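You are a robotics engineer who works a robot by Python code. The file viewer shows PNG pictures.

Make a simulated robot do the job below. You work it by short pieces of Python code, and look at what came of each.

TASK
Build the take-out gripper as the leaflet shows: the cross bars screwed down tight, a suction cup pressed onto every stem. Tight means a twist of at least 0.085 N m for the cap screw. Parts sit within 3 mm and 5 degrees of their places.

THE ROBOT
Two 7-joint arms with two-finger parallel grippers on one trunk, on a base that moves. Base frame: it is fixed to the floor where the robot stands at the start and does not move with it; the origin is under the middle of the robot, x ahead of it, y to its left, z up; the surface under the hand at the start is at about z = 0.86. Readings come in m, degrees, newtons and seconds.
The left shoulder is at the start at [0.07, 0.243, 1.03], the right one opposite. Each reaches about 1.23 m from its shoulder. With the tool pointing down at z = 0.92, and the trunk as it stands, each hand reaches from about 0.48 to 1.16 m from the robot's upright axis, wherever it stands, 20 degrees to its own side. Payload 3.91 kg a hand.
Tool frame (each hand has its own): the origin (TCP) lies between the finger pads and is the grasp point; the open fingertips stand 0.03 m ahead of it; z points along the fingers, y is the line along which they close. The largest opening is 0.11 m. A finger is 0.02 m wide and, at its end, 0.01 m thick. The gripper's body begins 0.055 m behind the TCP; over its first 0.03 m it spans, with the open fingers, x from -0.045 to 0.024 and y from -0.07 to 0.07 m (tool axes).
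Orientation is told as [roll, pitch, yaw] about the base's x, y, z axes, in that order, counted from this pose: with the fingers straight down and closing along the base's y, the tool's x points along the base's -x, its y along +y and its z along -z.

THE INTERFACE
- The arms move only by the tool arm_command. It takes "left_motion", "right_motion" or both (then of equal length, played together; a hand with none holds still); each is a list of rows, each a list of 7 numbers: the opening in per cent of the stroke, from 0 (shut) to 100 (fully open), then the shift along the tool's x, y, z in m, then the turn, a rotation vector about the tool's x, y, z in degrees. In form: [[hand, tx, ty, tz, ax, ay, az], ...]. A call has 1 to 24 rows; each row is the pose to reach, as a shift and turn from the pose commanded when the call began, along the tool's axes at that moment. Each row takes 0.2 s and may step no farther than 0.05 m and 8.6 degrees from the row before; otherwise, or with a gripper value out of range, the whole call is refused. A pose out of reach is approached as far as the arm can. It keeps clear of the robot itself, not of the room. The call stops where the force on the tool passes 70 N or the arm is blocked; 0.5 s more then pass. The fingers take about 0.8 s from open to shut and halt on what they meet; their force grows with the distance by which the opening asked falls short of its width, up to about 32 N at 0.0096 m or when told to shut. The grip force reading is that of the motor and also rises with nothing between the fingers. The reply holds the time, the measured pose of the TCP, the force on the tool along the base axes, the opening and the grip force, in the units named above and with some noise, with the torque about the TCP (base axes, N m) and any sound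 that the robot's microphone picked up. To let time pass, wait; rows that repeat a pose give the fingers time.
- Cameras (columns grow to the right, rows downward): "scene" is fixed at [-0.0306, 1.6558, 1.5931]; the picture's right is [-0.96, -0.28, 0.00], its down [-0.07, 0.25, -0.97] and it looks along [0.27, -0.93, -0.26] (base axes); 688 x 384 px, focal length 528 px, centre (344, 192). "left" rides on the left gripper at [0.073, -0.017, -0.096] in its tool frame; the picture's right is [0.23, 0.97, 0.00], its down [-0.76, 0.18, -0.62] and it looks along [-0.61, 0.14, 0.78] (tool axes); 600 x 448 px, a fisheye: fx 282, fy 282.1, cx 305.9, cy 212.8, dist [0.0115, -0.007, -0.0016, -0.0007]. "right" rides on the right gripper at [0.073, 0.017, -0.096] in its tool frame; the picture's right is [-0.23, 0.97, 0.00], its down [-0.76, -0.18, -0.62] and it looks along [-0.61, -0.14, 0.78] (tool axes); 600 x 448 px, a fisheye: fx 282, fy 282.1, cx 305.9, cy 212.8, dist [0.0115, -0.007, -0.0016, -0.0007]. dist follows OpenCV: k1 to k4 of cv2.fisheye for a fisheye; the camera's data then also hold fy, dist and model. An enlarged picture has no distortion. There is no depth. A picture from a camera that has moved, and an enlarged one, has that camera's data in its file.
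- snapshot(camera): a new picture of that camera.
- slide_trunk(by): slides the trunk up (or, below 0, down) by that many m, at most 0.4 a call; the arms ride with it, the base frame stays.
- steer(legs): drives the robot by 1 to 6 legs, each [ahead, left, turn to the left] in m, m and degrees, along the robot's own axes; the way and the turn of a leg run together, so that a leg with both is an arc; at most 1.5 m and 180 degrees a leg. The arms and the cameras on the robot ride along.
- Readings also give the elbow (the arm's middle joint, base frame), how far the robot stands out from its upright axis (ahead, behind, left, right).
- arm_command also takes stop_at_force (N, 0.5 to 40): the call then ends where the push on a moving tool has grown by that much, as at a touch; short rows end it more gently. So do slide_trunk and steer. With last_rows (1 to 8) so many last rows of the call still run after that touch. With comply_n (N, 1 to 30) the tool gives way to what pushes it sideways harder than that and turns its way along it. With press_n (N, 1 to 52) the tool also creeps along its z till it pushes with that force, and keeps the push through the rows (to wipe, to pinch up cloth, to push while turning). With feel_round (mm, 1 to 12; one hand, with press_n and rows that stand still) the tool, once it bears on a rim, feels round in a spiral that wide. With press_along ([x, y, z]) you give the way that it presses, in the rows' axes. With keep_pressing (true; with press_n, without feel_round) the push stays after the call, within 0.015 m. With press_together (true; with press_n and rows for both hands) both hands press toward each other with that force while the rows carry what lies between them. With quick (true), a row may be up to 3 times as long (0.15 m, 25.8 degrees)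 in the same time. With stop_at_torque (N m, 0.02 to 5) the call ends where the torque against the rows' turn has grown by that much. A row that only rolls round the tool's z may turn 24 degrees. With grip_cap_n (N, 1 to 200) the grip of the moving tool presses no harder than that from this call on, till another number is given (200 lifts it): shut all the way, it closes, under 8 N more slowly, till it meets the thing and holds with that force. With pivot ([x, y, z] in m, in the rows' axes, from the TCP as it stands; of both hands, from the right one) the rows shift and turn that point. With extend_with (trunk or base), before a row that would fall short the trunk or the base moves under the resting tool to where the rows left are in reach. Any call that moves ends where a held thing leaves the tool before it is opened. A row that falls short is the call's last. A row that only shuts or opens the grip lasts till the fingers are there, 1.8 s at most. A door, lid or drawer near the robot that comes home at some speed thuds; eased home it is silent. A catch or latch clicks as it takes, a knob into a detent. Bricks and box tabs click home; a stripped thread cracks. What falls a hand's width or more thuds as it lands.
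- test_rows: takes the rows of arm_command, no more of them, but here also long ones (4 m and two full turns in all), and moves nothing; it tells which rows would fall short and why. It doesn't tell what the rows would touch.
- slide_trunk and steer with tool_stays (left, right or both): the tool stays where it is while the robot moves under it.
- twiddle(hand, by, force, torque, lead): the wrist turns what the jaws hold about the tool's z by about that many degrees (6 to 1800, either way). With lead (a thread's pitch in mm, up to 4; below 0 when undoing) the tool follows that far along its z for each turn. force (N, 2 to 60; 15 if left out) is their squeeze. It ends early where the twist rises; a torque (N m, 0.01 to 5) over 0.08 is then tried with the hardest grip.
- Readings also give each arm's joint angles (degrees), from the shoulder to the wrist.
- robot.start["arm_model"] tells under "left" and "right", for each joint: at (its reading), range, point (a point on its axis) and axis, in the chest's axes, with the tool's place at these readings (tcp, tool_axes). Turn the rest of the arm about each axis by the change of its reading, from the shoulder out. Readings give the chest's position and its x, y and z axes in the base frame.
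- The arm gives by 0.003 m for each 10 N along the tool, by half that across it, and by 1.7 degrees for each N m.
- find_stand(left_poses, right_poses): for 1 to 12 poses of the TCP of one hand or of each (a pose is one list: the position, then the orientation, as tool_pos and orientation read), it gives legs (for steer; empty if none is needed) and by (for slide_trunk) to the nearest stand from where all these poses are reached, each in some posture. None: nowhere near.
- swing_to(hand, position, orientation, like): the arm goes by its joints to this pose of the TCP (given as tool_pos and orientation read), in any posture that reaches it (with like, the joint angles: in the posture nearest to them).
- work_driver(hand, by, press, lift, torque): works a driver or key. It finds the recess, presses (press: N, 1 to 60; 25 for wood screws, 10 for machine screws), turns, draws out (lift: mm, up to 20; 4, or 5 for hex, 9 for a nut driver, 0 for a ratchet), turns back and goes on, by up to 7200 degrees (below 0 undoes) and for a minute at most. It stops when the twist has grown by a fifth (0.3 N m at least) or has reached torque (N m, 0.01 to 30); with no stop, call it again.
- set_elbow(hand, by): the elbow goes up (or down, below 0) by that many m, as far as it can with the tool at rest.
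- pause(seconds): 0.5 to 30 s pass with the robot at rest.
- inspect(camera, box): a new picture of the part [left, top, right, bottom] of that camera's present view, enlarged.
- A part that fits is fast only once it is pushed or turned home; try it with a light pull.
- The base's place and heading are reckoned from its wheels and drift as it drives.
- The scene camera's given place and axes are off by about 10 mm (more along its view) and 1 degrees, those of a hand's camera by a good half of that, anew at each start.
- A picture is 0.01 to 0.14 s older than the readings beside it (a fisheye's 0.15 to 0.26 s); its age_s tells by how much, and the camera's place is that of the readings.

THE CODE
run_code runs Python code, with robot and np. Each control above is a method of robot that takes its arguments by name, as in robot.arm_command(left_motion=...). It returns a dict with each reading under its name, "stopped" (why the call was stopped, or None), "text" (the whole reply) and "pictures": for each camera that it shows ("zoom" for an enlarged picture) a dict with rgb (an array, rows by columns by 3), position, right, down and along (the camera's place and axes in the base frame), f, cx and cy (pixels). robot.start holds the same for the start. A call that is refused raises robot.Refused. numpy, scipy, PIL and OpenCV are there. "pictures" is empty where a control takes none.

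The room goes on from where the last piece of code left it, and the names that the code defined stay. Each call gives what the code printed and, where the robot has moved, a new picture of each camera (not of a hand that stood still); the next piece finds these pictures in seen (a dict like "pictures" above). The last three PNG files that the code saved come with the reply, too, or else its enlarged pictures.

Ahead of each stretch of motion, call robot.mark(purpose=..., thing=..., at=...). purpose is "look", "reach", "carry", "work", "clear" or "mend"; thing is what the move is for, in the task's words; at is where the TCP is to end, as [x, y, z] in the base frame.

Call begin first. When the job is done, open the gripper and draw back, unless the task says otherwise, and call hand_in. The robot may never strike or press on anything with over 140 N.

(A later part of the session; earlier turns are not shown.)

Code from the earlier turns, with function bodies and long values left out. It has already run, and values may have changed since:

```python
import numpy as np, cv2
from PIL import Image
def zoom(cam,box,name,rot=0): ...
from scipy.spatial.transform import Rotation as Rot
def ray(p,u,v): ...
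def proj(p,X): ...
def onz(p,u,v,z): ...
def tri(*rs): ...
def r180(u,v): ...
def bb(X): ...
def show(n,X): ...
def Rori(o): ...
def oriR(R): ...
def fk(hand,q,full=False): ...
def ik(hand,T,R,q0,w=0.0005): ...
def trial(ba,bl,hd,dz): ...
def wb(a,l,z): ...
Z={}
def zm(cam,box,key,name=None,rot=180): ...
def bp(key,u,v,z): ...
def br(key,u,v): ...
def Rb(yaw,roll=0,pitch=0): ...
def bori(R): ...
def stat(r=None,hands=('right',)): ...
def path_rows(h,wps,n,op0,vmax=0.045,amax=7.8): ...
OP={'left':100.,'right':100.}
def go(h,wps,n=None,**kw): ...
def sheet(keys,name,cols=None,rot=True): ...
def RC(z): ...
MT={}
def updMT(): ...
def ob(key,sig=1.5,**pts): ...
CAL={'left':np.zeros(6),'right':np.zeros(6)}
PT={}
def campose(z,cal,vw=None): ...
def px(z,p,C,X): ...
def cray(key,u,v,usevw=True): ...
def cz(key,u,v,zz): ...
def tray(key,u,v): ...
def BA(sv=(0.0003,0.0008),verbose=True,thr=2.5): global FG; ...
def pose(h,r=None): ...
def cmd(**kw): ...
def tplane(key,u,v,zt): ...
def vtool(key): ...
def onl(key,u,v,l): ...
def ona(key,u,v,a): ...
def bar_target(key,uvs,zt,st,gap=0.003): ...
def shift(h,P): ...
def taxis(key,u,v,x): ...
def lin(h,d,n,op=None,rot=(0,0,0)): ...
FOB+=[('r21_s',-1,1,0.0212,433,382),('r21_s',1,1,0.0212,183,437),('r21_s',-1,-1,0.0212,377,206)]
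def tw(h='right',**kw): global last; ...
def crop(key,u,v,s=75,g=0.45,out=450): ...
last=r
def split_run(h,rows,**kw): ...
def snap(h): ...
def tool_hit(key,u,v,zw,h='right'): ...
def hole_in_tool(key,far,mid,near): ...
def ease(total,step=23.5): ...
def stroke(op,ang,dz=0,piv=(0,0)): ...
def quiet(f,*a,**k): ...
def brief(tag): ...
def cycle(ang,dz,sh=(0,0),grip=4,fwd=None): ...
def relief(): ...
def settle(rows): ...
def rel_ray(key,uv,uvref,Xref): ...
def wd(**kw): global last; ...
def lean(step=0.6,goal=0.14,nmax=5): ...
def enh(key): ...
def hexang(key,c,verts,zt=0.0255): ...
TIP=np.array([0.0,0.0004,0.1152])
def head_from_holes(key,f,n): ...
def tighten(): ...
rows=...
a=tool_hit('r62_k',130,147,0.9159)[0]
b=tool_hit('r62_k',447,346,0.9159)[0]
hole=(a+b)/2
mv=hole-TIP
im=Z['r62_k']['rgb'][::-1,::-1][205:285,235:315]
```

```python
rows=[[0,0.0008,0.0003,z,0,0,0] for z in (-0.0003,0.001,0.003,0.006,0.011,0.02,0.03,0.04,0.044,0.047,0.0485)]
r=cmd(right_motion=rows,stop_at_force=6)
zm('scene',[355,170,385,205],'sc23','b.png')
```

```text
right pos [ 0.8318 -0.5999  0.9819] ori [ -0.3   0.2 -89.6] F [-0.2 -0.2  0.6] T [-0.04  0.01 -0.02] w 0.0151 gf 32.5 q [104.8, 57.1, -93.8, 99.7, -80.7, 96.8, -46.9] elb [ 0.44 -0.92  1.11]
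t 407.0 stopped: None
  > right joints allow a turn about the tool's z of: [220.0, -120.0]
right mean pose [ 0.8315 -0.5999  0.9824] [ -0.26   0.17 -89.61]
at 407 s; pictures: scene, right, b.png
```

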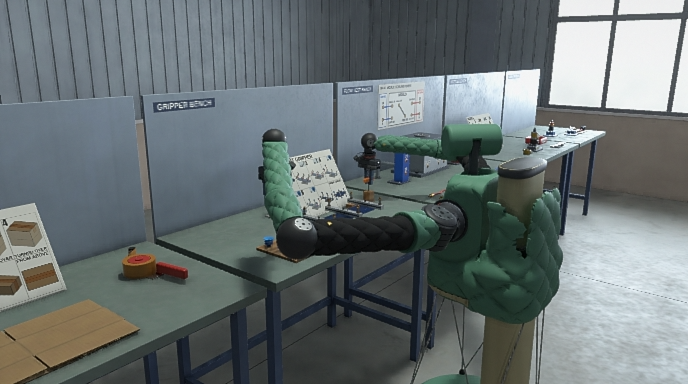

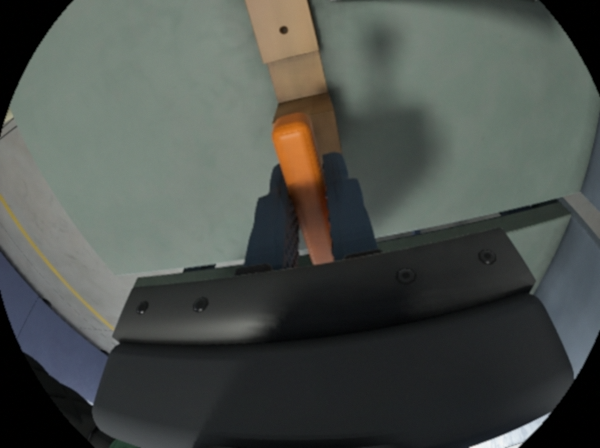

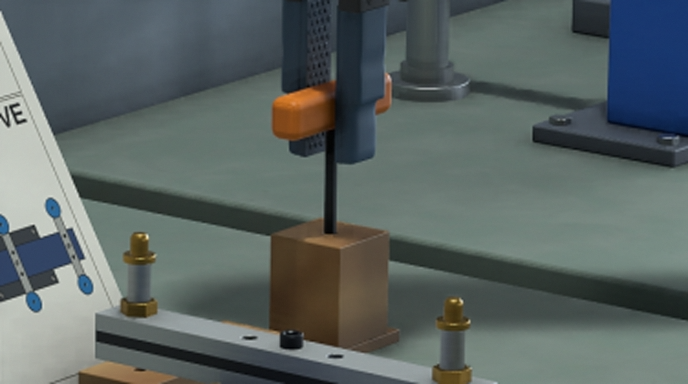

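```python
robot.mark(purpose='clear',thing='hex key',at=wb(0.80,-0.65,1.10).tolist())
r=cmd(right_motion=[[40,0,0,0,0,0,0]])
r=go('right',[((0.8315,-0.601,1.04),Rb(-89.6),40),((0.80,-0.65,1.10),Rb(-89.6),40)],n=6)
for n in ('u1L','u1R','u2L','u2R','u3L','u3R'): print(n,PT[n])
last=robot.pause(seconds=0.5) if False else last
snap('left'); u=PT['u3R']
robot.mark(purpose='reach',thing='suction cup',at=wb(u[0],u[1],0.915).tolist())
rows=settle(path_rows('left',[((0.71,0.15,1.02),Rb(-3),53),((u[0],u[1],0.965),Rb(0),52)],None,OP['left'])); t=robot.test_rows(left_motion=rows.tolist())['text']; print(len(rows),t)
if 'every row' in t:
    r=cmd(left_motion=rows)
    zm('left',[245,90,365,210],'l32_u','a.png')
```

```text
right pos [ 0.8306 -0.5994  0.9849] ori [ -0.3   0.2 -89.6] F [-0.7 -0.4  0.2] T [ 0.03 -0.01  0.01] w 0.0441 gf 0.1 q [104.8, 57.1, -93.8, 99.8, -80.7, 96.9, -46.8] elb [ 0.44 -0.92  1.11]
t 407.8 stopped: None
  > right joints allow a turn about the tool's z of: [220.0, -120.0]
right mean pose [ 0.8305 -0.5996  0.9842] [ -0.28   0.15 -89.61]
rows 6
right pos [ 0.8002 -0.6477  1.099 ] ori [  0.1  -0.1 -89.6] F [-0.2  0.4  0.9] T [ 0.01 -0.02 -0.02] w 0.0441 gf 0.0 q [112.8, 59.9, -91.5, 97.8, -76.2, 106.0, -50.1] elb [ 0.4  -0.93  1.15]
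t 409.7 stopped: None
  > right joints allow a turn about the tool's z of: [220.0, -120.0]
right mean pose [ 0.7997 -0.6478  1.0985] [  0.1   -0.1  -89.64]
u1L [0.587  0.1998 0.903 ]
u1R [0.5875 0.1301 0.9027]
u2L [0.6568 0.2002 0.9032]
u2R [0.6572 0.1305 0.903 ]
u3L [0.7268 0.2007 0.9032]
u3R [0.727  0.1308 0.9029]
left mean pose [0.639  0.2424 1.1119] [  0.05  -0.14 -14.82]
9 every row is in reach
left pos [0.7271 0.1309 0.966 ] ori [ 0.1  0.1 -0.2] F [ 0.6 -0.4  0.7] T [-0.04 -0.04 -0.03] w 0.0575 gf 0.0 q [105.2, 65.2, -93.4, 113.9, -80.3, 96.6, -131.6] elb [0.36 0.48 1.09]
t 412.2 stopped: None
  > left joints allow a turn about the tool's z of: [40.0, -300.0]
left mean pose [0.7277 0.1309 0.9649] [ 0.06  0.06 -0.21]
at 412 s; pictures: scene, right, left, a.png
```

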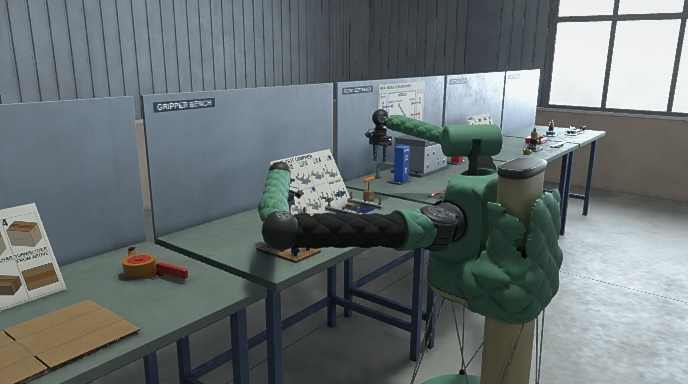

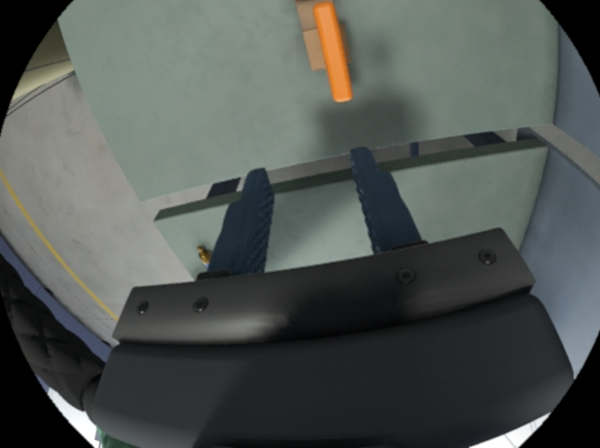

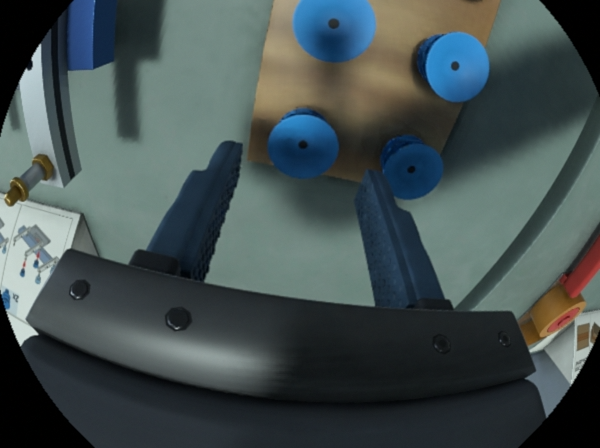

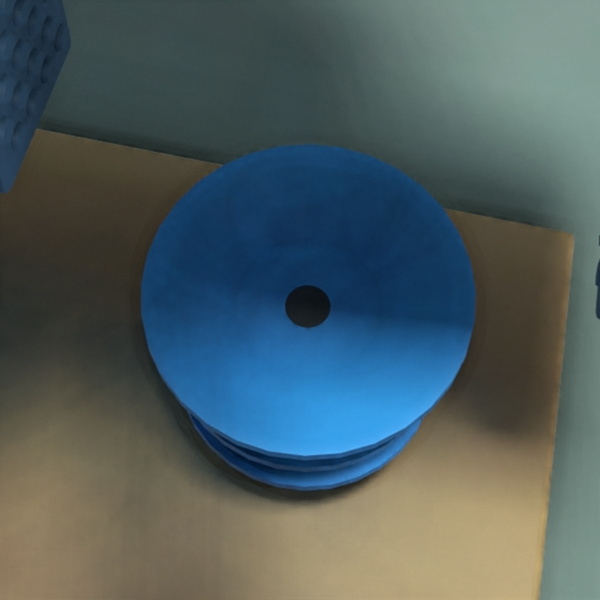

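```python
zm('left',[290,0,380,65],'l32_u2'); zm('left',[405,25,495,105],'l32_u2L'); zm('left',[365,125,455,205],'l32_u3L'); zm('left',[0,140,85,215],'l32_s'); zm('left',[190,110,290,210],'l32_fa');zm('left',[320,140,420,240],'l32_fb')
sheet(['l32_u2','l32_u2L'],'a.png'); sheet(['l32_u3L','l32_s'],'b.png'); sheet(['l32_fa','l32_fb'],'c.png')
```

```text
at 412 s; pictures: a.png, b.png, c.png
```

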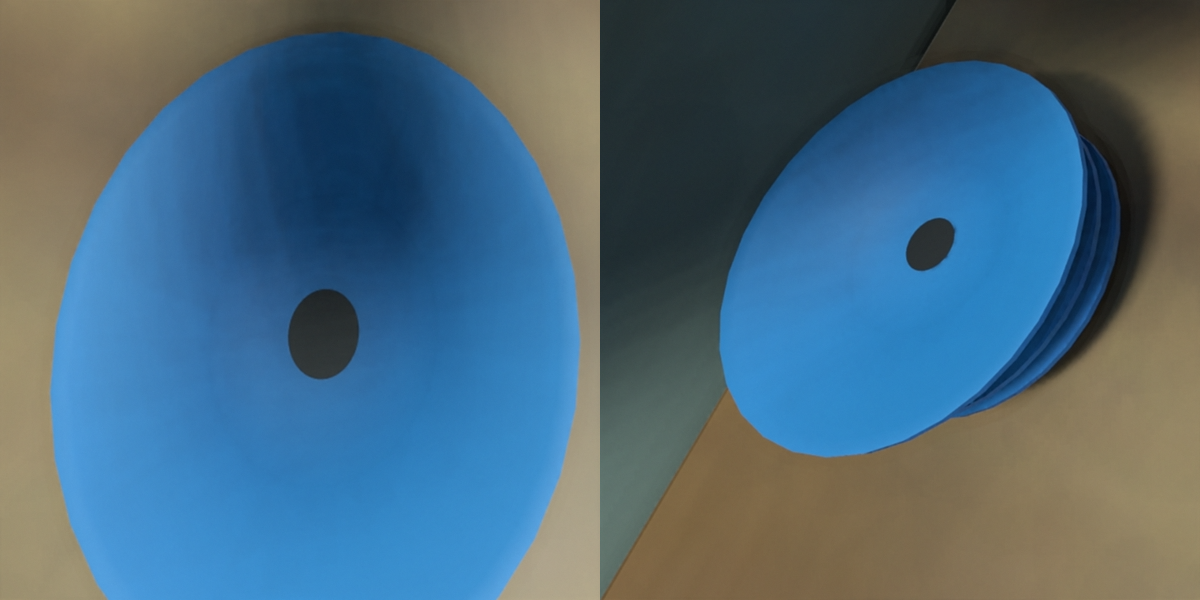

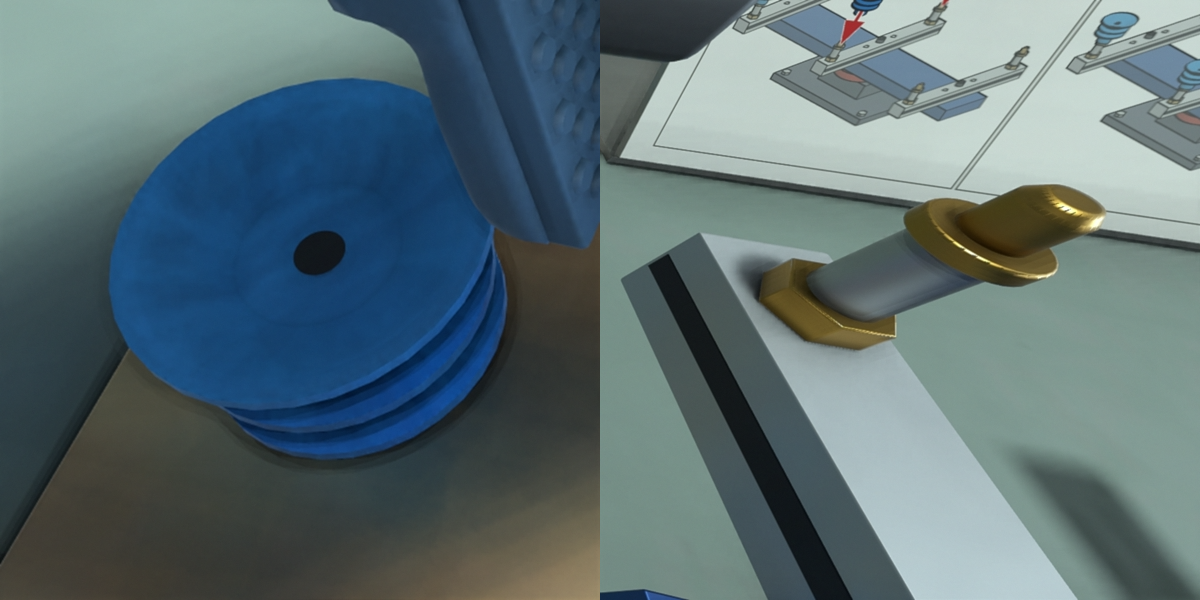

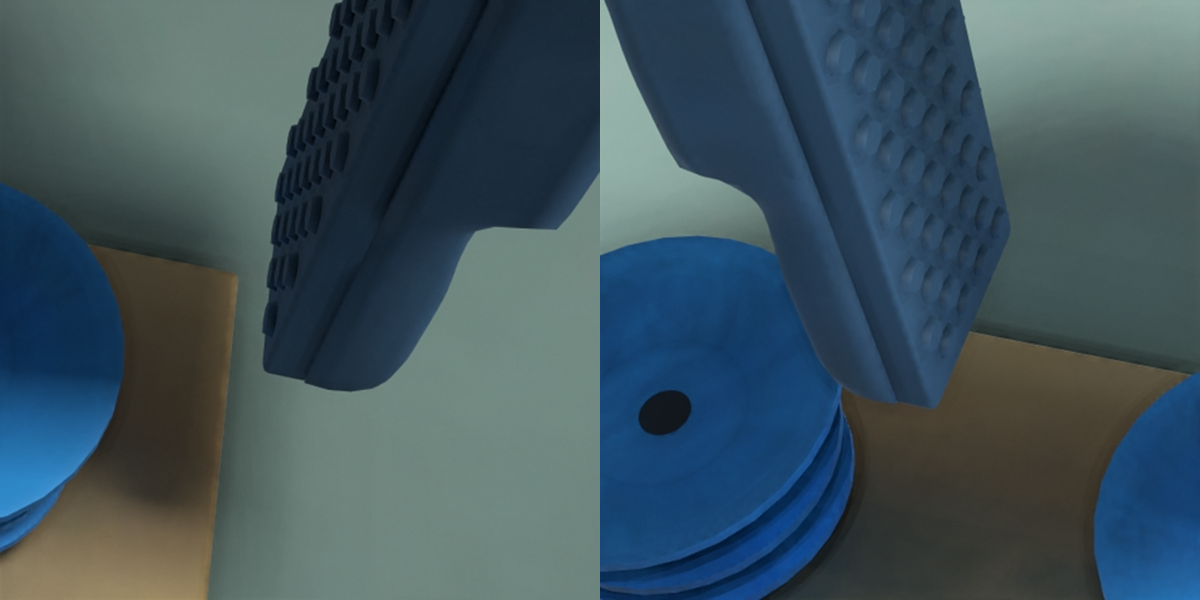

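```python
ob('l32_u',u3R=(307.5,306)); ob('l32_u2',2,u2R=(323.5,334)); ob('l32_u2L',u2L=(330,244)); ob('l32_u3L',u3L=(319,253)); ob('l32_s',2.5,tLf=(477,201))
FOB+=[('l32_fa',-1,1,0.0574,262,373),('l32_fb',1,1,0.0574,335,410),('l32_fb',1,-1,0.0574,412,229)]
updMT(); BA(sv=(0.0008,0.0012),verbose=False)
for n in ('u3R','u3L','u2R','u2L','tLf'): print(n,PT[n])
p,R=vtool('l32_u'); print(bb(p),bori(R),'cup in tool',R.T@(wb(*PT['u3R'])-p))
def fitcirc(P):
    A=np.c_[2*P[:,:2],np.ones(len(P))]; s=np.linalg.lstsq(A,(P[:,:2]**2).sum(1),rcond=None)[0]; return s[:2],np.sqrt(s[2]+s[:2]@s[:2])
for key,pts,n in (('l32_u',[(141,300),(476,310),(310,144),(305,454),(190,190),(428,194)],'u3R'),('l32_u2L',[(120,335),(375,61),(228,456),(484,170)],'u2L'),('l32_u3L',[(109,280),(352,78),(255,408),(400,355)],'u3L')):
    for z in (0.905,0.906,0.907):
        c,rad=fitcirc(np.array([cz(key,*uv,z) for uv in pts])); print(key,z,c-PT[n][:2],rad)
# stem geometry
o=PT['tLf']; print('collar top',onl('l32_s',382,238,o[1]),'nut top',onl('l32_s',232,293,o[1]))
```

```text
rms 0.48 FG [ 9.7151  0.8401 29.9468]
left dt(tool mm) [-4.92  3.55  9.63] dr [-0.25 -0.1   0.  ] sd [0.18 0.66 0.87] [0.11 0.06 0.05]
right dt(tool mm) [ 2.39 -2.91 -6.06] dr [0.53 0.35 0.34] sd [0.2  0.69 0.89] [0.12 0.07 0.05]
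u3R [0.7273 0.1311 0.9025]
u3L [0.7268 0.2009 0.9028]
u2R [0.6574 0.1307 0.9026]
u2L [0.657  0.2004 0.9029]
tLf [ 0.7379 -0.014   0.9845]
[0.7272 0.1307 0.9651] [ 0.0007  0.0675 -0.1751] cup in tool [-0.0002  0.0004  0.0626]
l32_u 0.905 [0.0013 0.0002] 0.020240595322097474
l32_u 0.906 [0.0008 0.0001] 0.02010199820803306
l32_u 0.907 [0.0004 0.    ] 0.019963401093974875
l32_u2L 0.905 [0.     0.0016] 0.020304571115072445
l32_u2L 0.906 [0.0001 0.001 ] 0.020165535927899204
l32_u2L 0.907 [0.0001 0.0004] 0.020026500740738806
l32_u3L 0.905 [0.0013 0.0017] 0.020383608347844848
l32_u3L 0.906 [0.0008 0.0011] 0.020244031954653373
l32_u3L 0.907 [0.0003 0.0005] 0.02010445556144473
collar top [ 0.738  -0.014   0.9744] nut top [ 0.739  -0.014   0.9542]
at 412 s; pictures: none, as the robot has not moved
```

```python
X,e=tri(cray('l32_u',573,235),cray('r5_cups',437,7)); print('board corner',bb(X),e)
r=cmd(left_motion=[[52,-0.0001,0.0002,0.008,0,0,0],[51,-0.0002,0.0004,0.025,0,0,0],[50,-0.0002,0.0004,0.042,0,0,0],[49,-0.0002,0.0004,0.0505,0,0,0]])
zm('left',[220,120,380,280],'l33_u','a.png')
```

```text
board corner [0.7625 0.0967 0.8696] [np.float64(0.0005252695730003203), np.float64(0.0005252695730003812)]
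left pos [0.7256 0.133  0.9158] ori [ 0.   0.2 -0.2] F [ 1.3  0.4 -0.7] T [-0.01 -0.03 -0.04] w 0.0543 gf 0.1 q [101.7, 65.8, -95.1, 115.1, -83.5, 92.9, -131.6] elb [0.36 0.48 1.08]
t 413.5 stopped: None
  > left joints allow a turn about the tool's z of: [40.0, -300.0]
left mean pose [0.7264 0.1324 0.9157] [ 0.04  0.18 -0.24]
at 413 s; pictures: scene, left, a.png
```

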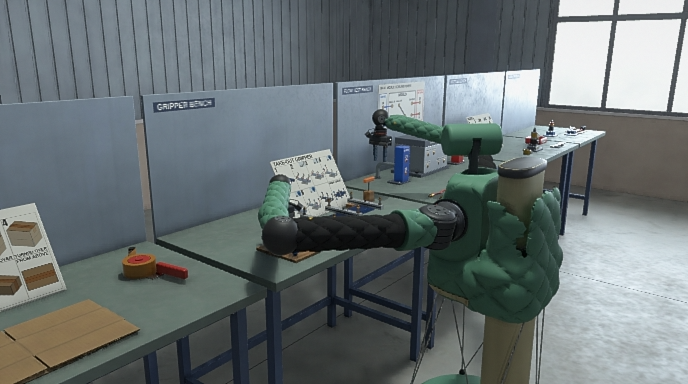

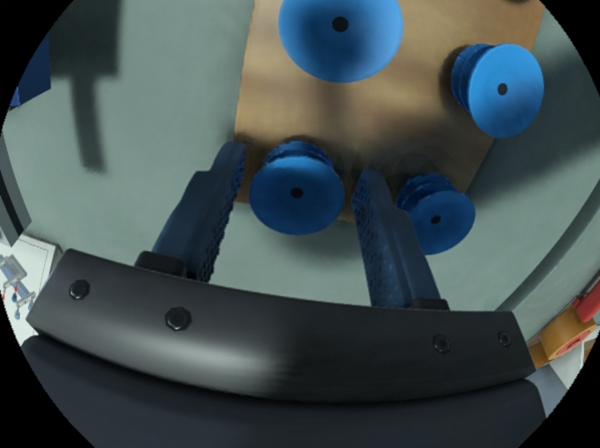

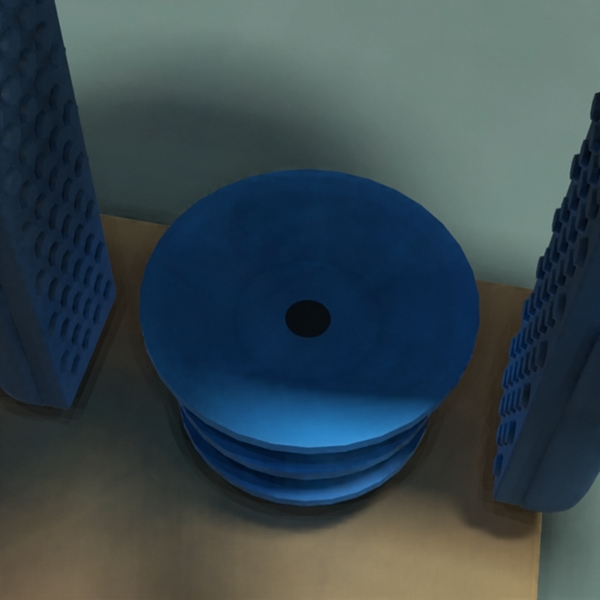

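```python
from scipy import ndimage as ndi
def dot(key,uv,rad=70):
    im=Z[key]['rgb'][::-1,::-1].astype(float); u0,v0=int(uv[0]),int(uv[1])
    a,b=max(v0-rad,0),max(u0-rad,0); w=im[a:v0+rad,b:u0+rad]
    f=ndi.gaussian_filter(w[...,2]-w[...,0],1.2); thr=(np.median(f)+f.min())/2
    lab,n=ndi.label(f<thr); i=lab[np.unravel_index(f.argmin(),f.shape)]; m=ndi.binary_fill_holes(lab==i)
    v,u=ndi.center_of_mass(m); return (u+b,v+a),m.sum()
def tpx(key,X):
    z=Z[key]; h=z['cam']; t,M=MT[h]; return px(z,t+M@CAL[h][:3],M@Rot.from_rotvec(CAL[h][3:]).as_matrix(),np.array(X))
uv,ar=dot('l33_u',(307,318)); X,W=tool_hit('l33_u',*uv,0.9027,'left'); print(uv,ar,X,W)
r=cmd(left_motion=[[42,X[0]*0.8,X[1]*0.8,0,0,0,0],[30,X[0],X[1],0,0,0,0],[15,X[0],X[1],0,0,0,0],[15,X[0],X[1],0,0,0,0]])
zm('left',[220,120,380,280],'l34_u','a.png'); print(dot('l34_u',(307,318)))
```

```text
(np.float64(307.53539156626505), np.float64(318.2326807228916)) 1328 [-0.0003 -0.0018  0.013 ] [0.7266 0.1306 0.9027]
left pos [0.7266 0.131  0.916 ] ori [-0.3 -0.  -0.2] F [0.9 0.6 1.3] T [ 0.05 -0.05 -0.02] w 0.0382 gf 32.1 q [101.6, 65.9, -94.9, 115.1, -83.5, 92.5, -131.6] elb [0.36 0.48 1.08]
t 414.5 stopped: None
  > left joints allow a turn about the tool's z of: [40.0, -300.0]
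left mean pose [0.7273 0.131  0.9157] [-0.29 -0.01 -0.2 ]
((np.float64(292.7649667405765), np.float64(316.29342202512936)), np.int64(1353))
at 415 s; pictures: scene, left, a.png
```

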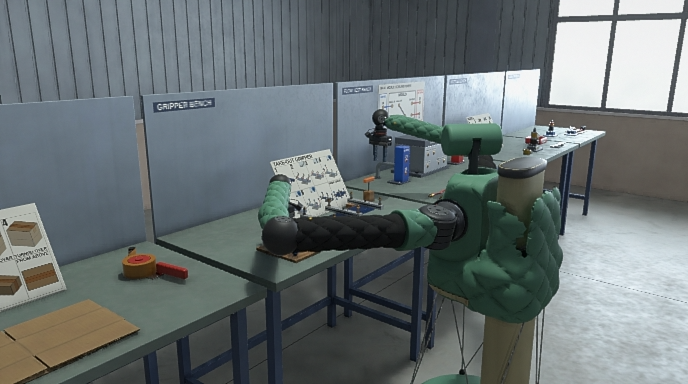

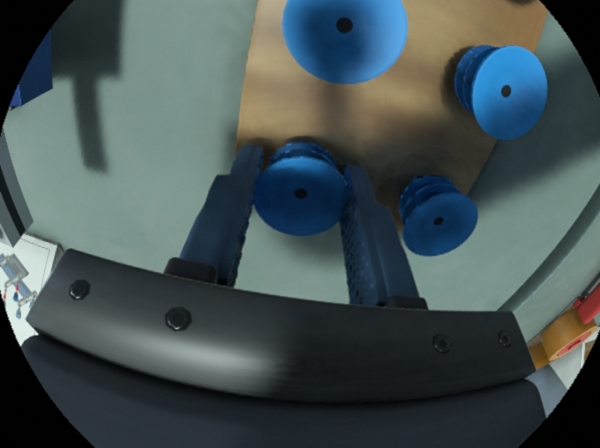

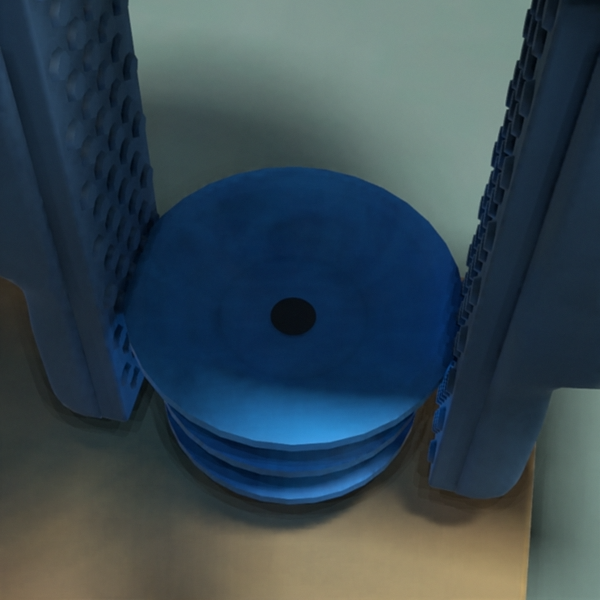

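```python
def carry_cup(tip,via=None):
    p0=bb(pose('left')[0]); R0=Rb(0)
    robot.mark(purpose='carry',thing='suction cup',at=wb(tip[0],tip[1],1.02).tolist())
    wps=[((p0[0],p0[1],0.945),pose('left')[1],OP['left'])]+[(v,R0,OP['left']) for v in via]+[((tip[0],tip[1],1.063),R0,OP['left'])]
    rows=settle(path_rows('left',wps,None,OP['left'])); t=robot.test_rows(left_motion=rows.tolist())['text']; print(len(rows),t)
    if 'every row' in t: return cmd(left_motion=rows)
r=carry_cup(PT['tLf'],[(0.729,0.115,1.015),(0.735,0.04,1.06)])
zm('left',[220,120,380,280],'l35_u'); zm('left',[258,85,358,185],'l35_t'); sheet(['l35_u','l35_t'],'a.png'); zm('left',[270,0,370,90],'l35_b','b.png')
```

```text
10 every row is in reach
left pos [ 0.7389 -0.0144  1.0601] ori [ 0.5 -0.1  0.1] F [0.2 0.7 0.2] T [0.01 0.02 0.03] w 0.0382 gf 31.9 q [109.9, 50.6, -89.5, 110.9, -73.0, 100.2, -118.5] elb [0.46 0.4  1.16]
t 417.5 stopped: None
  > left joints allow a turn about the tool's z of: [50.0, -310.0]
left mean pose [ 0.7389 -0.0142  1.0605] [ 0.49 -0.15  0.14]
at 417 s; pictures: scene, left, a.png, b.png
```

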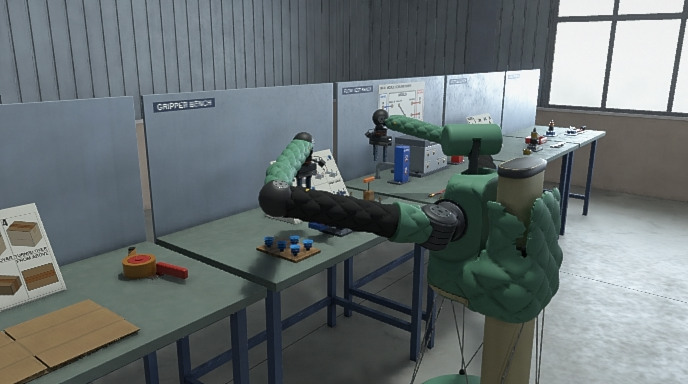

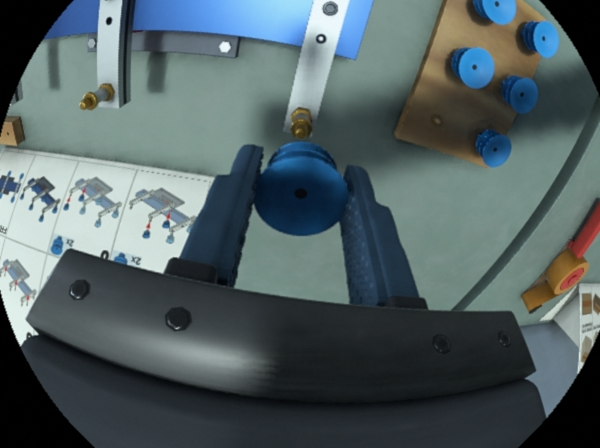

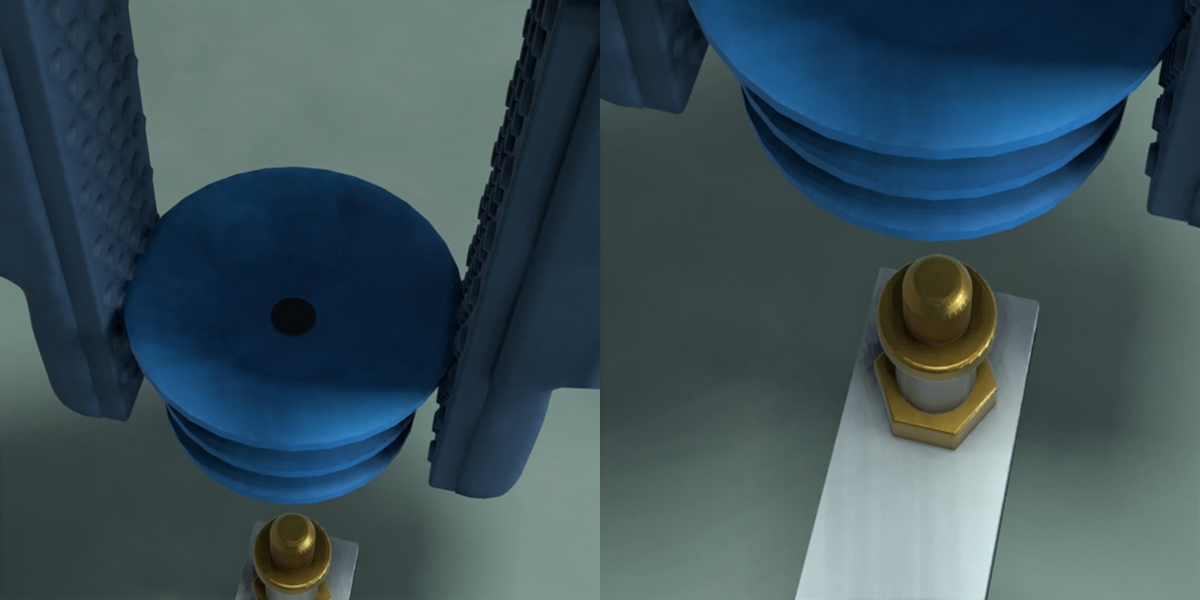

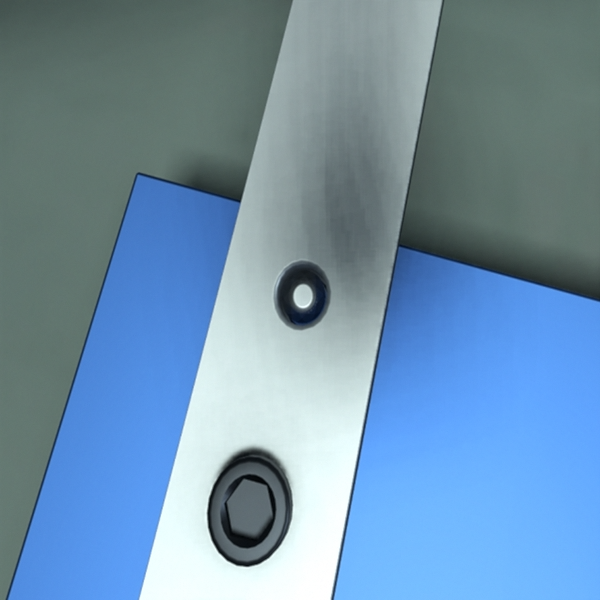

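```python
uv,ar=dot('l35_u',(293,316)); HOLE=tplane('l35_u',*uv,0.013); NECK=HOLE+np.array([0,0,0.0327]); print(uv,HOLE)
T,TW=tool_hit('l35_t',336,277,0.9845,'left'); print('tip',T,TW); print('bLf',tool_hit('l35_b',302,295,0.950,'left'),PT['bLf'],PT['tLf'])
tgt=TW+np.array([0,0,0.004])-bb(Rb(0)@NECK); print(tgt)
r=go('left',[((tgt[0],tgt[1],tgt[2]+0.012),Rb(0),15),(tgt,Rb(0),15)],n=4)
zm('left',[270,0,370,90],'l36_b','b.png'); zm('scene',[285,175,325,215],'sc24','a.png')
```

```text
(np.float64(292.893850658858), np.float64(316.06222547584184)) [-0.0002  0.      0.013 ]
tip [-0.0004 -0.0007  0.076 ] [ 0.7396 -0.0143  0.9845]
bLf (array([ 0.0579, -0.0012,  0.1104]), array([ 0.6813, -0.0147,  0.95  ])) [ 0.6797 -0.0142  0.9497] [ 0.7379 -0.014   0.9845]
[ 0.7394 -0.0143  1.0342]
rows 4
left pos [ 0.7385 -0.0158  1.0359] ori [-0.2  0.1  0.4] F [ 0.2 -0.7 -0.4] T [-0.02 -0.04  0.02] w 0.0382 gf 31.4 q [107.9, 51.1, -89.8, 111.9, -74.4, 98.4, -118.3] elb [0.46 0.4  1.15]
t 418.6 stopped: None
  > left joints allow a turn about the tool's z of: [50.0, -310.0]
left mean pose [ 0.739  -0.0157  1.0351] [-0.23  0.09  0.33]
at 419 s; pictures: scene, left, b.png, a.png
```

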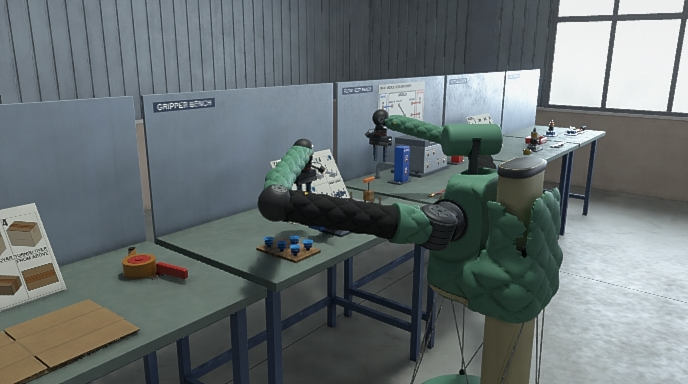

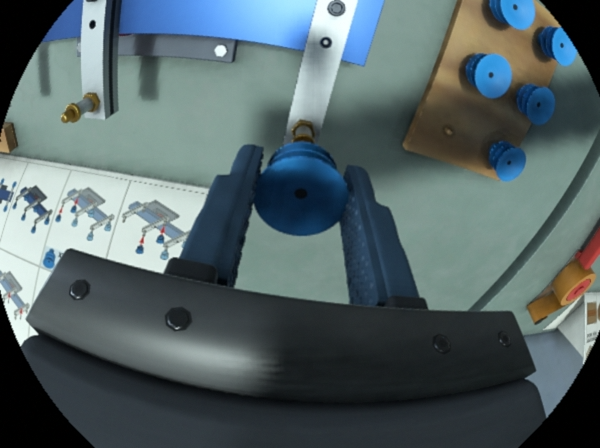

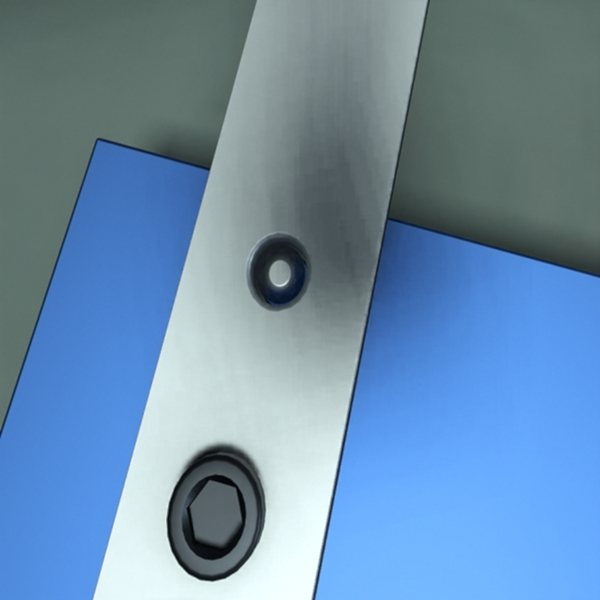

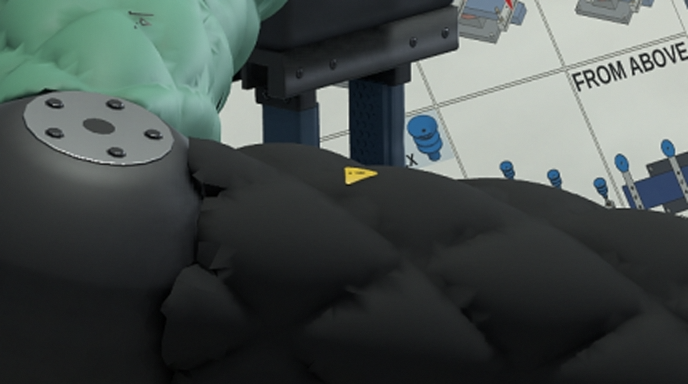

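```python
ref=TW-np.array([0.6813,-0.0147,0.95])
_,Wh=tool_hit('l36_b',279,271,0.950,'left'); p,R=pose('left'); mv=R.T@(wb(*(Wh+ref))-p)-NECK; print(Wh,mv)
robot.mark(purpose='work',thing='suction cup',at=wb(TW[0],TW[1],1.02).tolist())
zs=mv[2]
rows=[[15,mv[0]*0.8,mv[1]*0.8,0.001,0,0,0]]+[[15,mv[0],mv[1],zs+d,0,0,0] for d in (-0.002,0,0.002,0.004,0.006,0.008,0.01,0.012,0.014,0.0155)]
r=cmd(left_motion=rows,stop_at_force=16)
zm('left',[220,120,380,280],'l37_u','a.png'); print(dot('l37_u',(293,316)))
```

```text
[ 0.6813 -0.0159  0.95  ] [-0.0005  0.0004  0.0049]
left pos [ 0.738  -0.014   1.0189] ori [-0.2 -0.1  0.2] F [-3.6  1.2 14. ] T [-0.02  0.02 -0.01] w 0.0382 gf 31.6 q [107.8, 51.4, -91.1, 112.4, -75.1, 97.0, -118.4] elb [0.46 0.4  1.14]
t 421.1 stopped: None
  > left joints allow a turn about the tool's z of: [50.0, -300.0]
  > heard: snap
left mean pose [ 0.7385 -0.0146  1.0195] [-0.19 -0.09  0.22]
((np.float64(292.98091042584434), np.float64(316.3883994126285)), np.int64(1362))
at 421 s; pictures: scene, left, a.png
```

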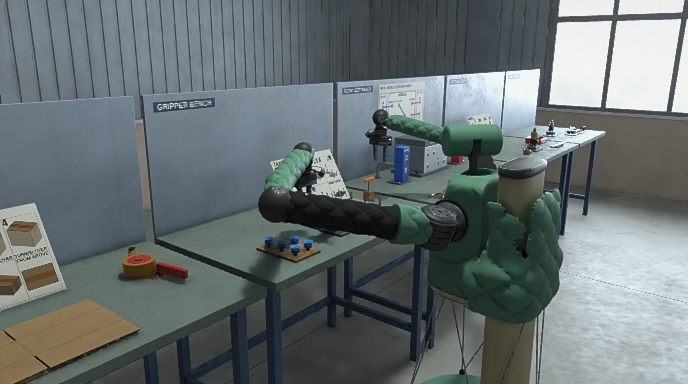

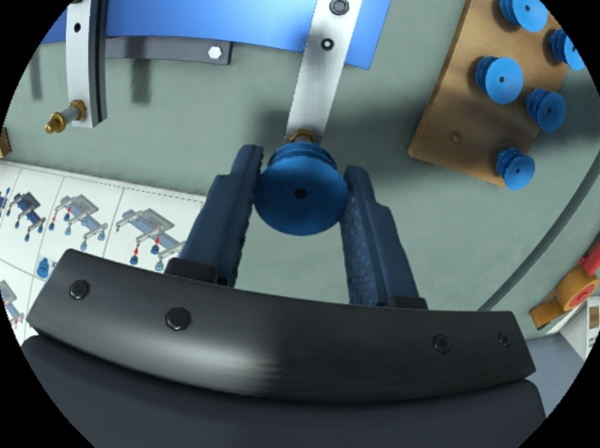

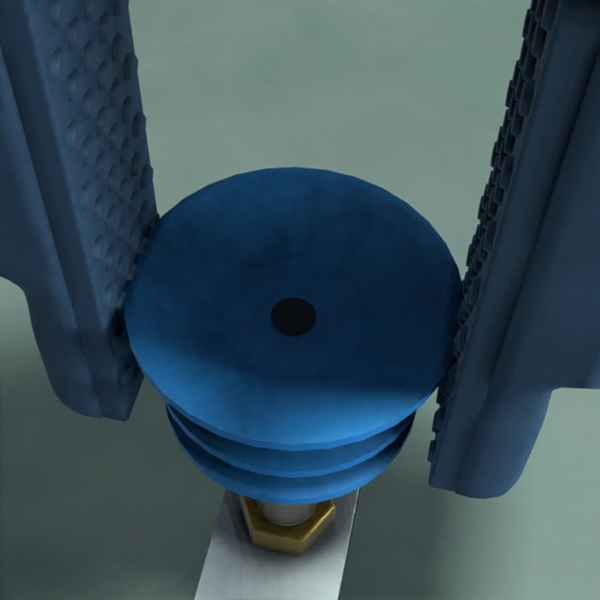

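```python
r=cmd(left_motion=[[15,0.0003,0,-0.003,0,0,0],[15,0.0005,0,-0.0054,0,0,0],[15,0.0005,0,-0.0054,0,0,0],[15,0.0005,0,-0.0054,0,0,0]])
print(r.get('left_mean force'))
```

```text
left pos [ 0.7379 -0.014   1.0189] ori [-0.1  0.   0.2] F [-1.6  2.5  2.2] T [ 0.02 -0.03 -0.01] w 0.0382 gf 31.5 q [107.9, 51.3, -91.0, 112.5, -75.0, 97.1, -118.2] elb [0.46 0.4  1.14]
t 422.0 stopped: None
  > left joints allow a turn about the tool's z of: [50.0, -300.0]
left mean pose [ 0.7385 -0.0146  1.0195] [-0.12 -0.02  0.22]
[0.13, 2.64, 2.31]
at 422 s; pictures: scene
```

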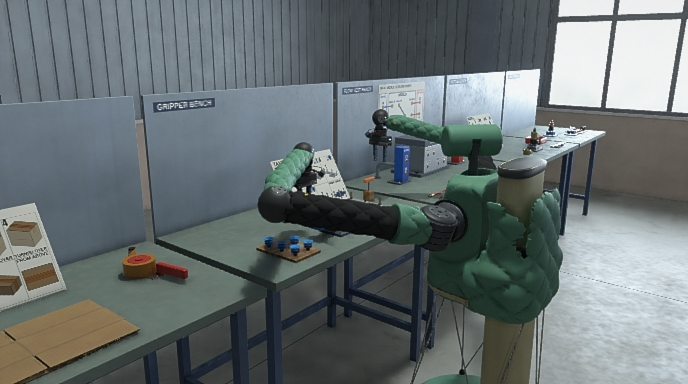

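```python
r=cmd(left_motion=[[15,0.0002,0.0003,-0.0022,0,0,0],[15,0.0002,0.0003,-0.0022,0,0,0],[15,0.0002,0.0003,-0.0022,0,0,0]])
print(r.get('left_mean force'))
```

```text
left pos [ 0.7379 -0.014   1.0189] ori [-0.1  0.   0.2] F [ 0.6  2.2 -7.6] T [-0.   -0.08  0.02] w 0.0382 gf 31.5 q [107.9, 51.4, -91.0, 112.6, -74.9, 97.2, -118.1] elb [0.46 0.41 1.14]
t 422.7 stopped: None
  > left joints allow a turn about the tool's z of: [50.0, -300.0]
left mean pose [ 0.7385 -0.0146  1.0195] [-0.13  0.02  0.21]
[1.07, 2.12, -6.1]
at 423 s; pictures: scene
```

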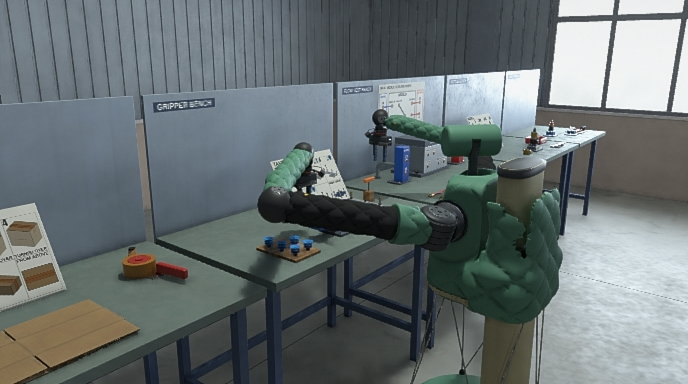

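```python
def release(at):
    robot.mark(purpose='clear',thing='suction cup',at=wb(*at).tolist())
    quiet(cmd,left_motion=[[52,0,0,0,0,0,0]])
def reach_cup(n,via,key):
    u=PT[n]; robot.mark(purpose='reach',thing='suction cup',at=wb(u[0],u[1],0.9155).tolist())
    wps=[(v,Rb(0),52) for v in via]+[((u[0],u[1],0.965),Rb(0),52),((u[0],u[1],0.9155),Rb(0),50)]
    rows=path_rows('left',wps,None,OP['left']); rows=np.r_[rows[:-1],[rows[-1]*0.75+rows[-2]*0.25],rows[-1:]]
    t=robot.test_rows(left_motion=rows.tolist())['text']; print(len(rows),t)
    if 'every row' not in t: return None
    r=cmd(left_motion=rows); zm('left',[220,120,380,280],key,'a.png')
    uv,ar=dot(key,(295,316)); X,W=tool_hit(key,*uv,0.9027,'left'); print(uv,ar,X,W); return X
release((0.72,-0.012,1.05))
X=reach_cup('u1R',[(0.725,-0.012,1.05),(0.64,0.075,1.05),(0.592,0.125,1.0)],'l38_u')
```

```text
11 every row is in reach
left pos [0.5842 0.1305 0.919 ] ori [ 0.  -0.3 -0.3] F [ 0.3 -0.1  0.7] T [-0.02  0.01 -0.02] w 0.0553 gf 0.0 q [103.5, 76.7, -93.5, 132.7, -81.7, 94.7, -124.6] elb [0.27 0.52 1.06]
t 427.5 stopped: None
  > left joints allow a turn about the tool's z of: [40.0, -290.0]
left mean pose [0.5852 0.1304 0.9186] [ 0.02 -0.28 -0.29]
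(np.float64(310.1874497184232), np.float64(319.8205953338697)) 1243 [-0.0021 -0.0018  0.016 ] [0.5875 0.1286 0.9027]
at 428 s; pictures: scene, left, a.png
```

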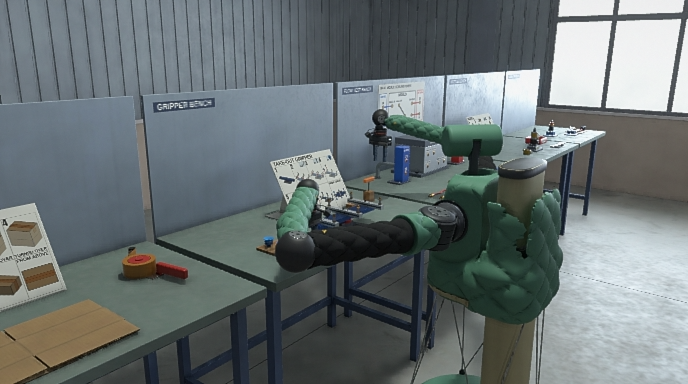

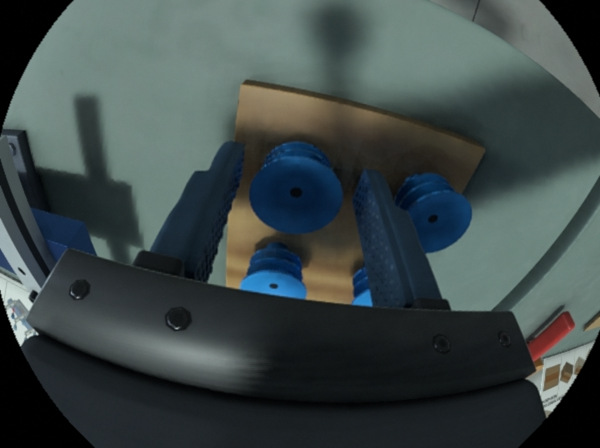

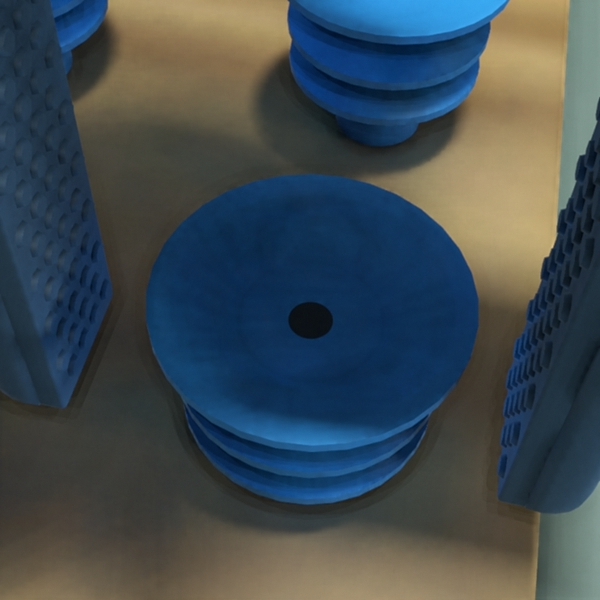

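```python
def grip_cup(X,key):
    global HOLE,NECK
    dz=X[2]-0.013
    r=cmd(left_motion=[[46,X[0]*0.7,X[1]*0.7,dz*0.7,0,0,0],[38,X[0],X[1],dz,0,0,0],[22,X[0],X[1],dz,0,0,0],[15,X[0],X[1],dz,0,0,0]])
    zm('left',[220,120,380,280],key); uv,ar=dot(key,(293,316)); HOLE=tool_hit(key,*uv,0.9027,'left')[0]
    NECK=HOLE+pose('left')[1].T@np.array([0,0,-0.0327]); print('hole',uv,ar,HOLE,'neck',NECK)
    return 0.034<r['left_width']<0.041
def look_stem(k):
    zm('left',[220,120,380,280],k+'_u'); zm('left',[258,85,358,185],k+'_t'); print('hole px',dot(k+'_u',(293,316))); sheet([k+'_u',k+'_t'],'a.png')
if grip_cup(X,'l39_u'):
    carry_cup(PT['tLn'],[(0.586,0.115,1.015),(0.58,0.04,1.06)]); look_stem('l40')
```

```text
left pos [0.5888 0.1293 0.9158] ori [ 0.2  0.  -0.3] F [0.1 1.  0.5] T [ 0.04 -0.01  0.01] w 0.038 gf 31.7 q [103.2, 76.3, -93.6, 132.4, -81.9, 94.5, -124.5] elb [0.27 0.52 1.06]
t 428.9 stopped: None
  > left joints allow a turn about the tool's z of: [40.0, -290.0]
left mean pose [0.5894 0.1289 0.9158] [ 0.14 -0.01 -0.29]
hole (np.float64(290.5938615274804), np.float64(324.48394004282653)) 1401 [0.001  0.     0.0131] neck [ 0.001  -0.      0.0458]
10 every row is in reach
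left pos [ 0.5752 -0.0125  1.0621] ori [ 0.1 -0.1  0.2] F [ 0.3  0.8 -0.9] T [ 0.04 -0.04 -0.03] w 0.038 gf 31.9 q [113.9, 58.8, -86.5, 130.4, -65.3, 99.6, -106.3] elb [0.4  0.45 1.16]
t 432.1 stopped: None
  > left joints allow a turn about the tool's z of: [70.0, -300.0]
left mean pose [ 0.5756 -0.0134  1.0617] [ 0.08 -0.09  0.21]
hole px ((np.float64(290.69543509272467), np.float64(324.51141226818834)), np.int64(1402))
at 432 s; pictures: scene, left, a.png
```

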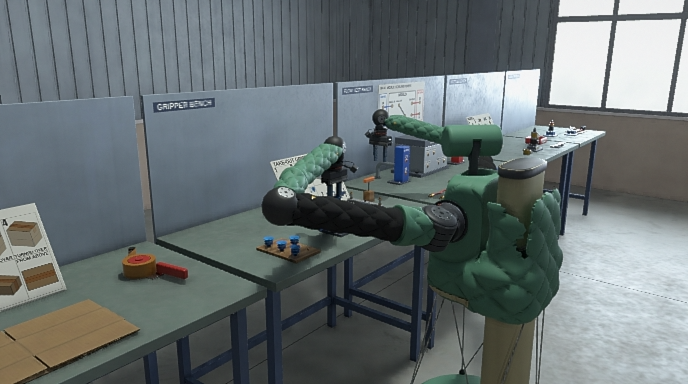

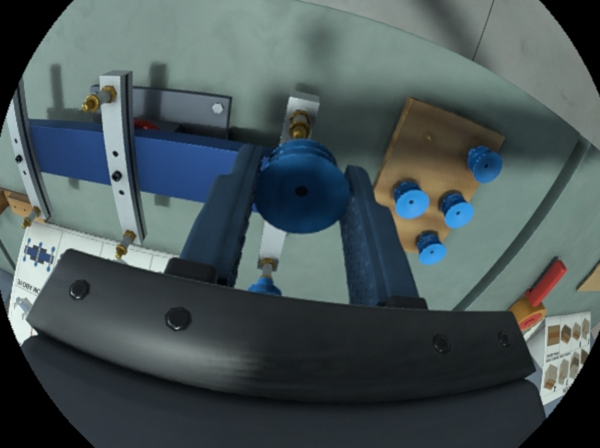

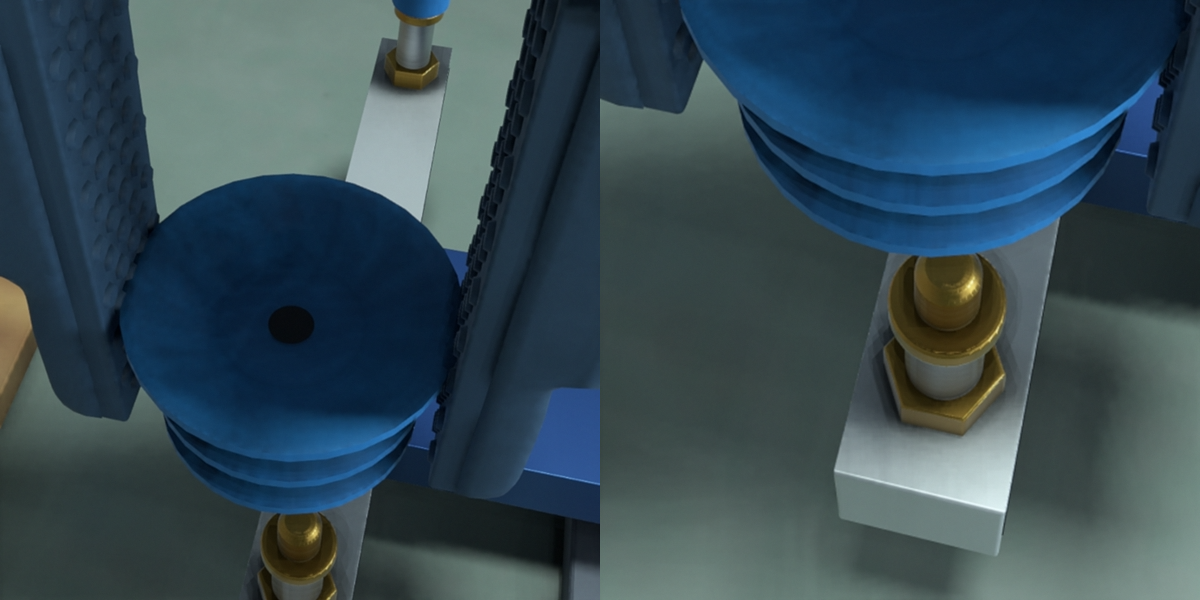

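```python
def lower_to(TW):
    tgt=np.array([TW[0],TW[1],0.9845+0.004])-bb(Rb(0)@NECK); print('target',tgt)
    return go('left',[((tgt[0],tgt[1],tgt[2]+0.012),Rb(0),15),(tgt,Rb(0),15)],n=4)
T,TW=tool_hit('l40_t',347.5,300,0.9744,'left'); print(T,TW,tool_hit('l40_t',348,265,0.9845,'left')[1])
c=(tool_hit('l40_t',234,470,0.95,'left')[1]+tool_hit('l40_t',407,513,0.95,'left')[1])/2; print(c,TW-c); refn=TW-c
r=lower_to(TW)
zm('left',[258,60,358,160],'l41_t','a.png')
```

```text
[-0.0027 -0.0017  0.0873] [ 0.5785 -0.0149  0.9744] [ 0.5783 -0.0148  0.9845]
[ 0.5636 -0.0152  0.95  ] [0.0149 0.0002 0.0244]
target [ 0.5794 -0.0149  1.0343]
rows 4
left pos [ 0.5791 -0.016   1.0361] ori [ 0.1 -0.1  0.2] F [-0.4  0.3 -0.8] T [ 0.02 -0.04  0.04] w 0.038 gf 32.0 q [112.7, 59.0, -88.4, 131.4, -67.7, 97.7, -106.3] elb [0.39 0.45 1.15]
t 433.2 stopped: None
  > left joints allow a turn about the tool's z of: [70.0, -290.0]
left mean pose [ 0.58   -0.0155  1.0357] [ 0.1  -0.08  0.23]
at 433 s; pictures: scene, left, a.png
```

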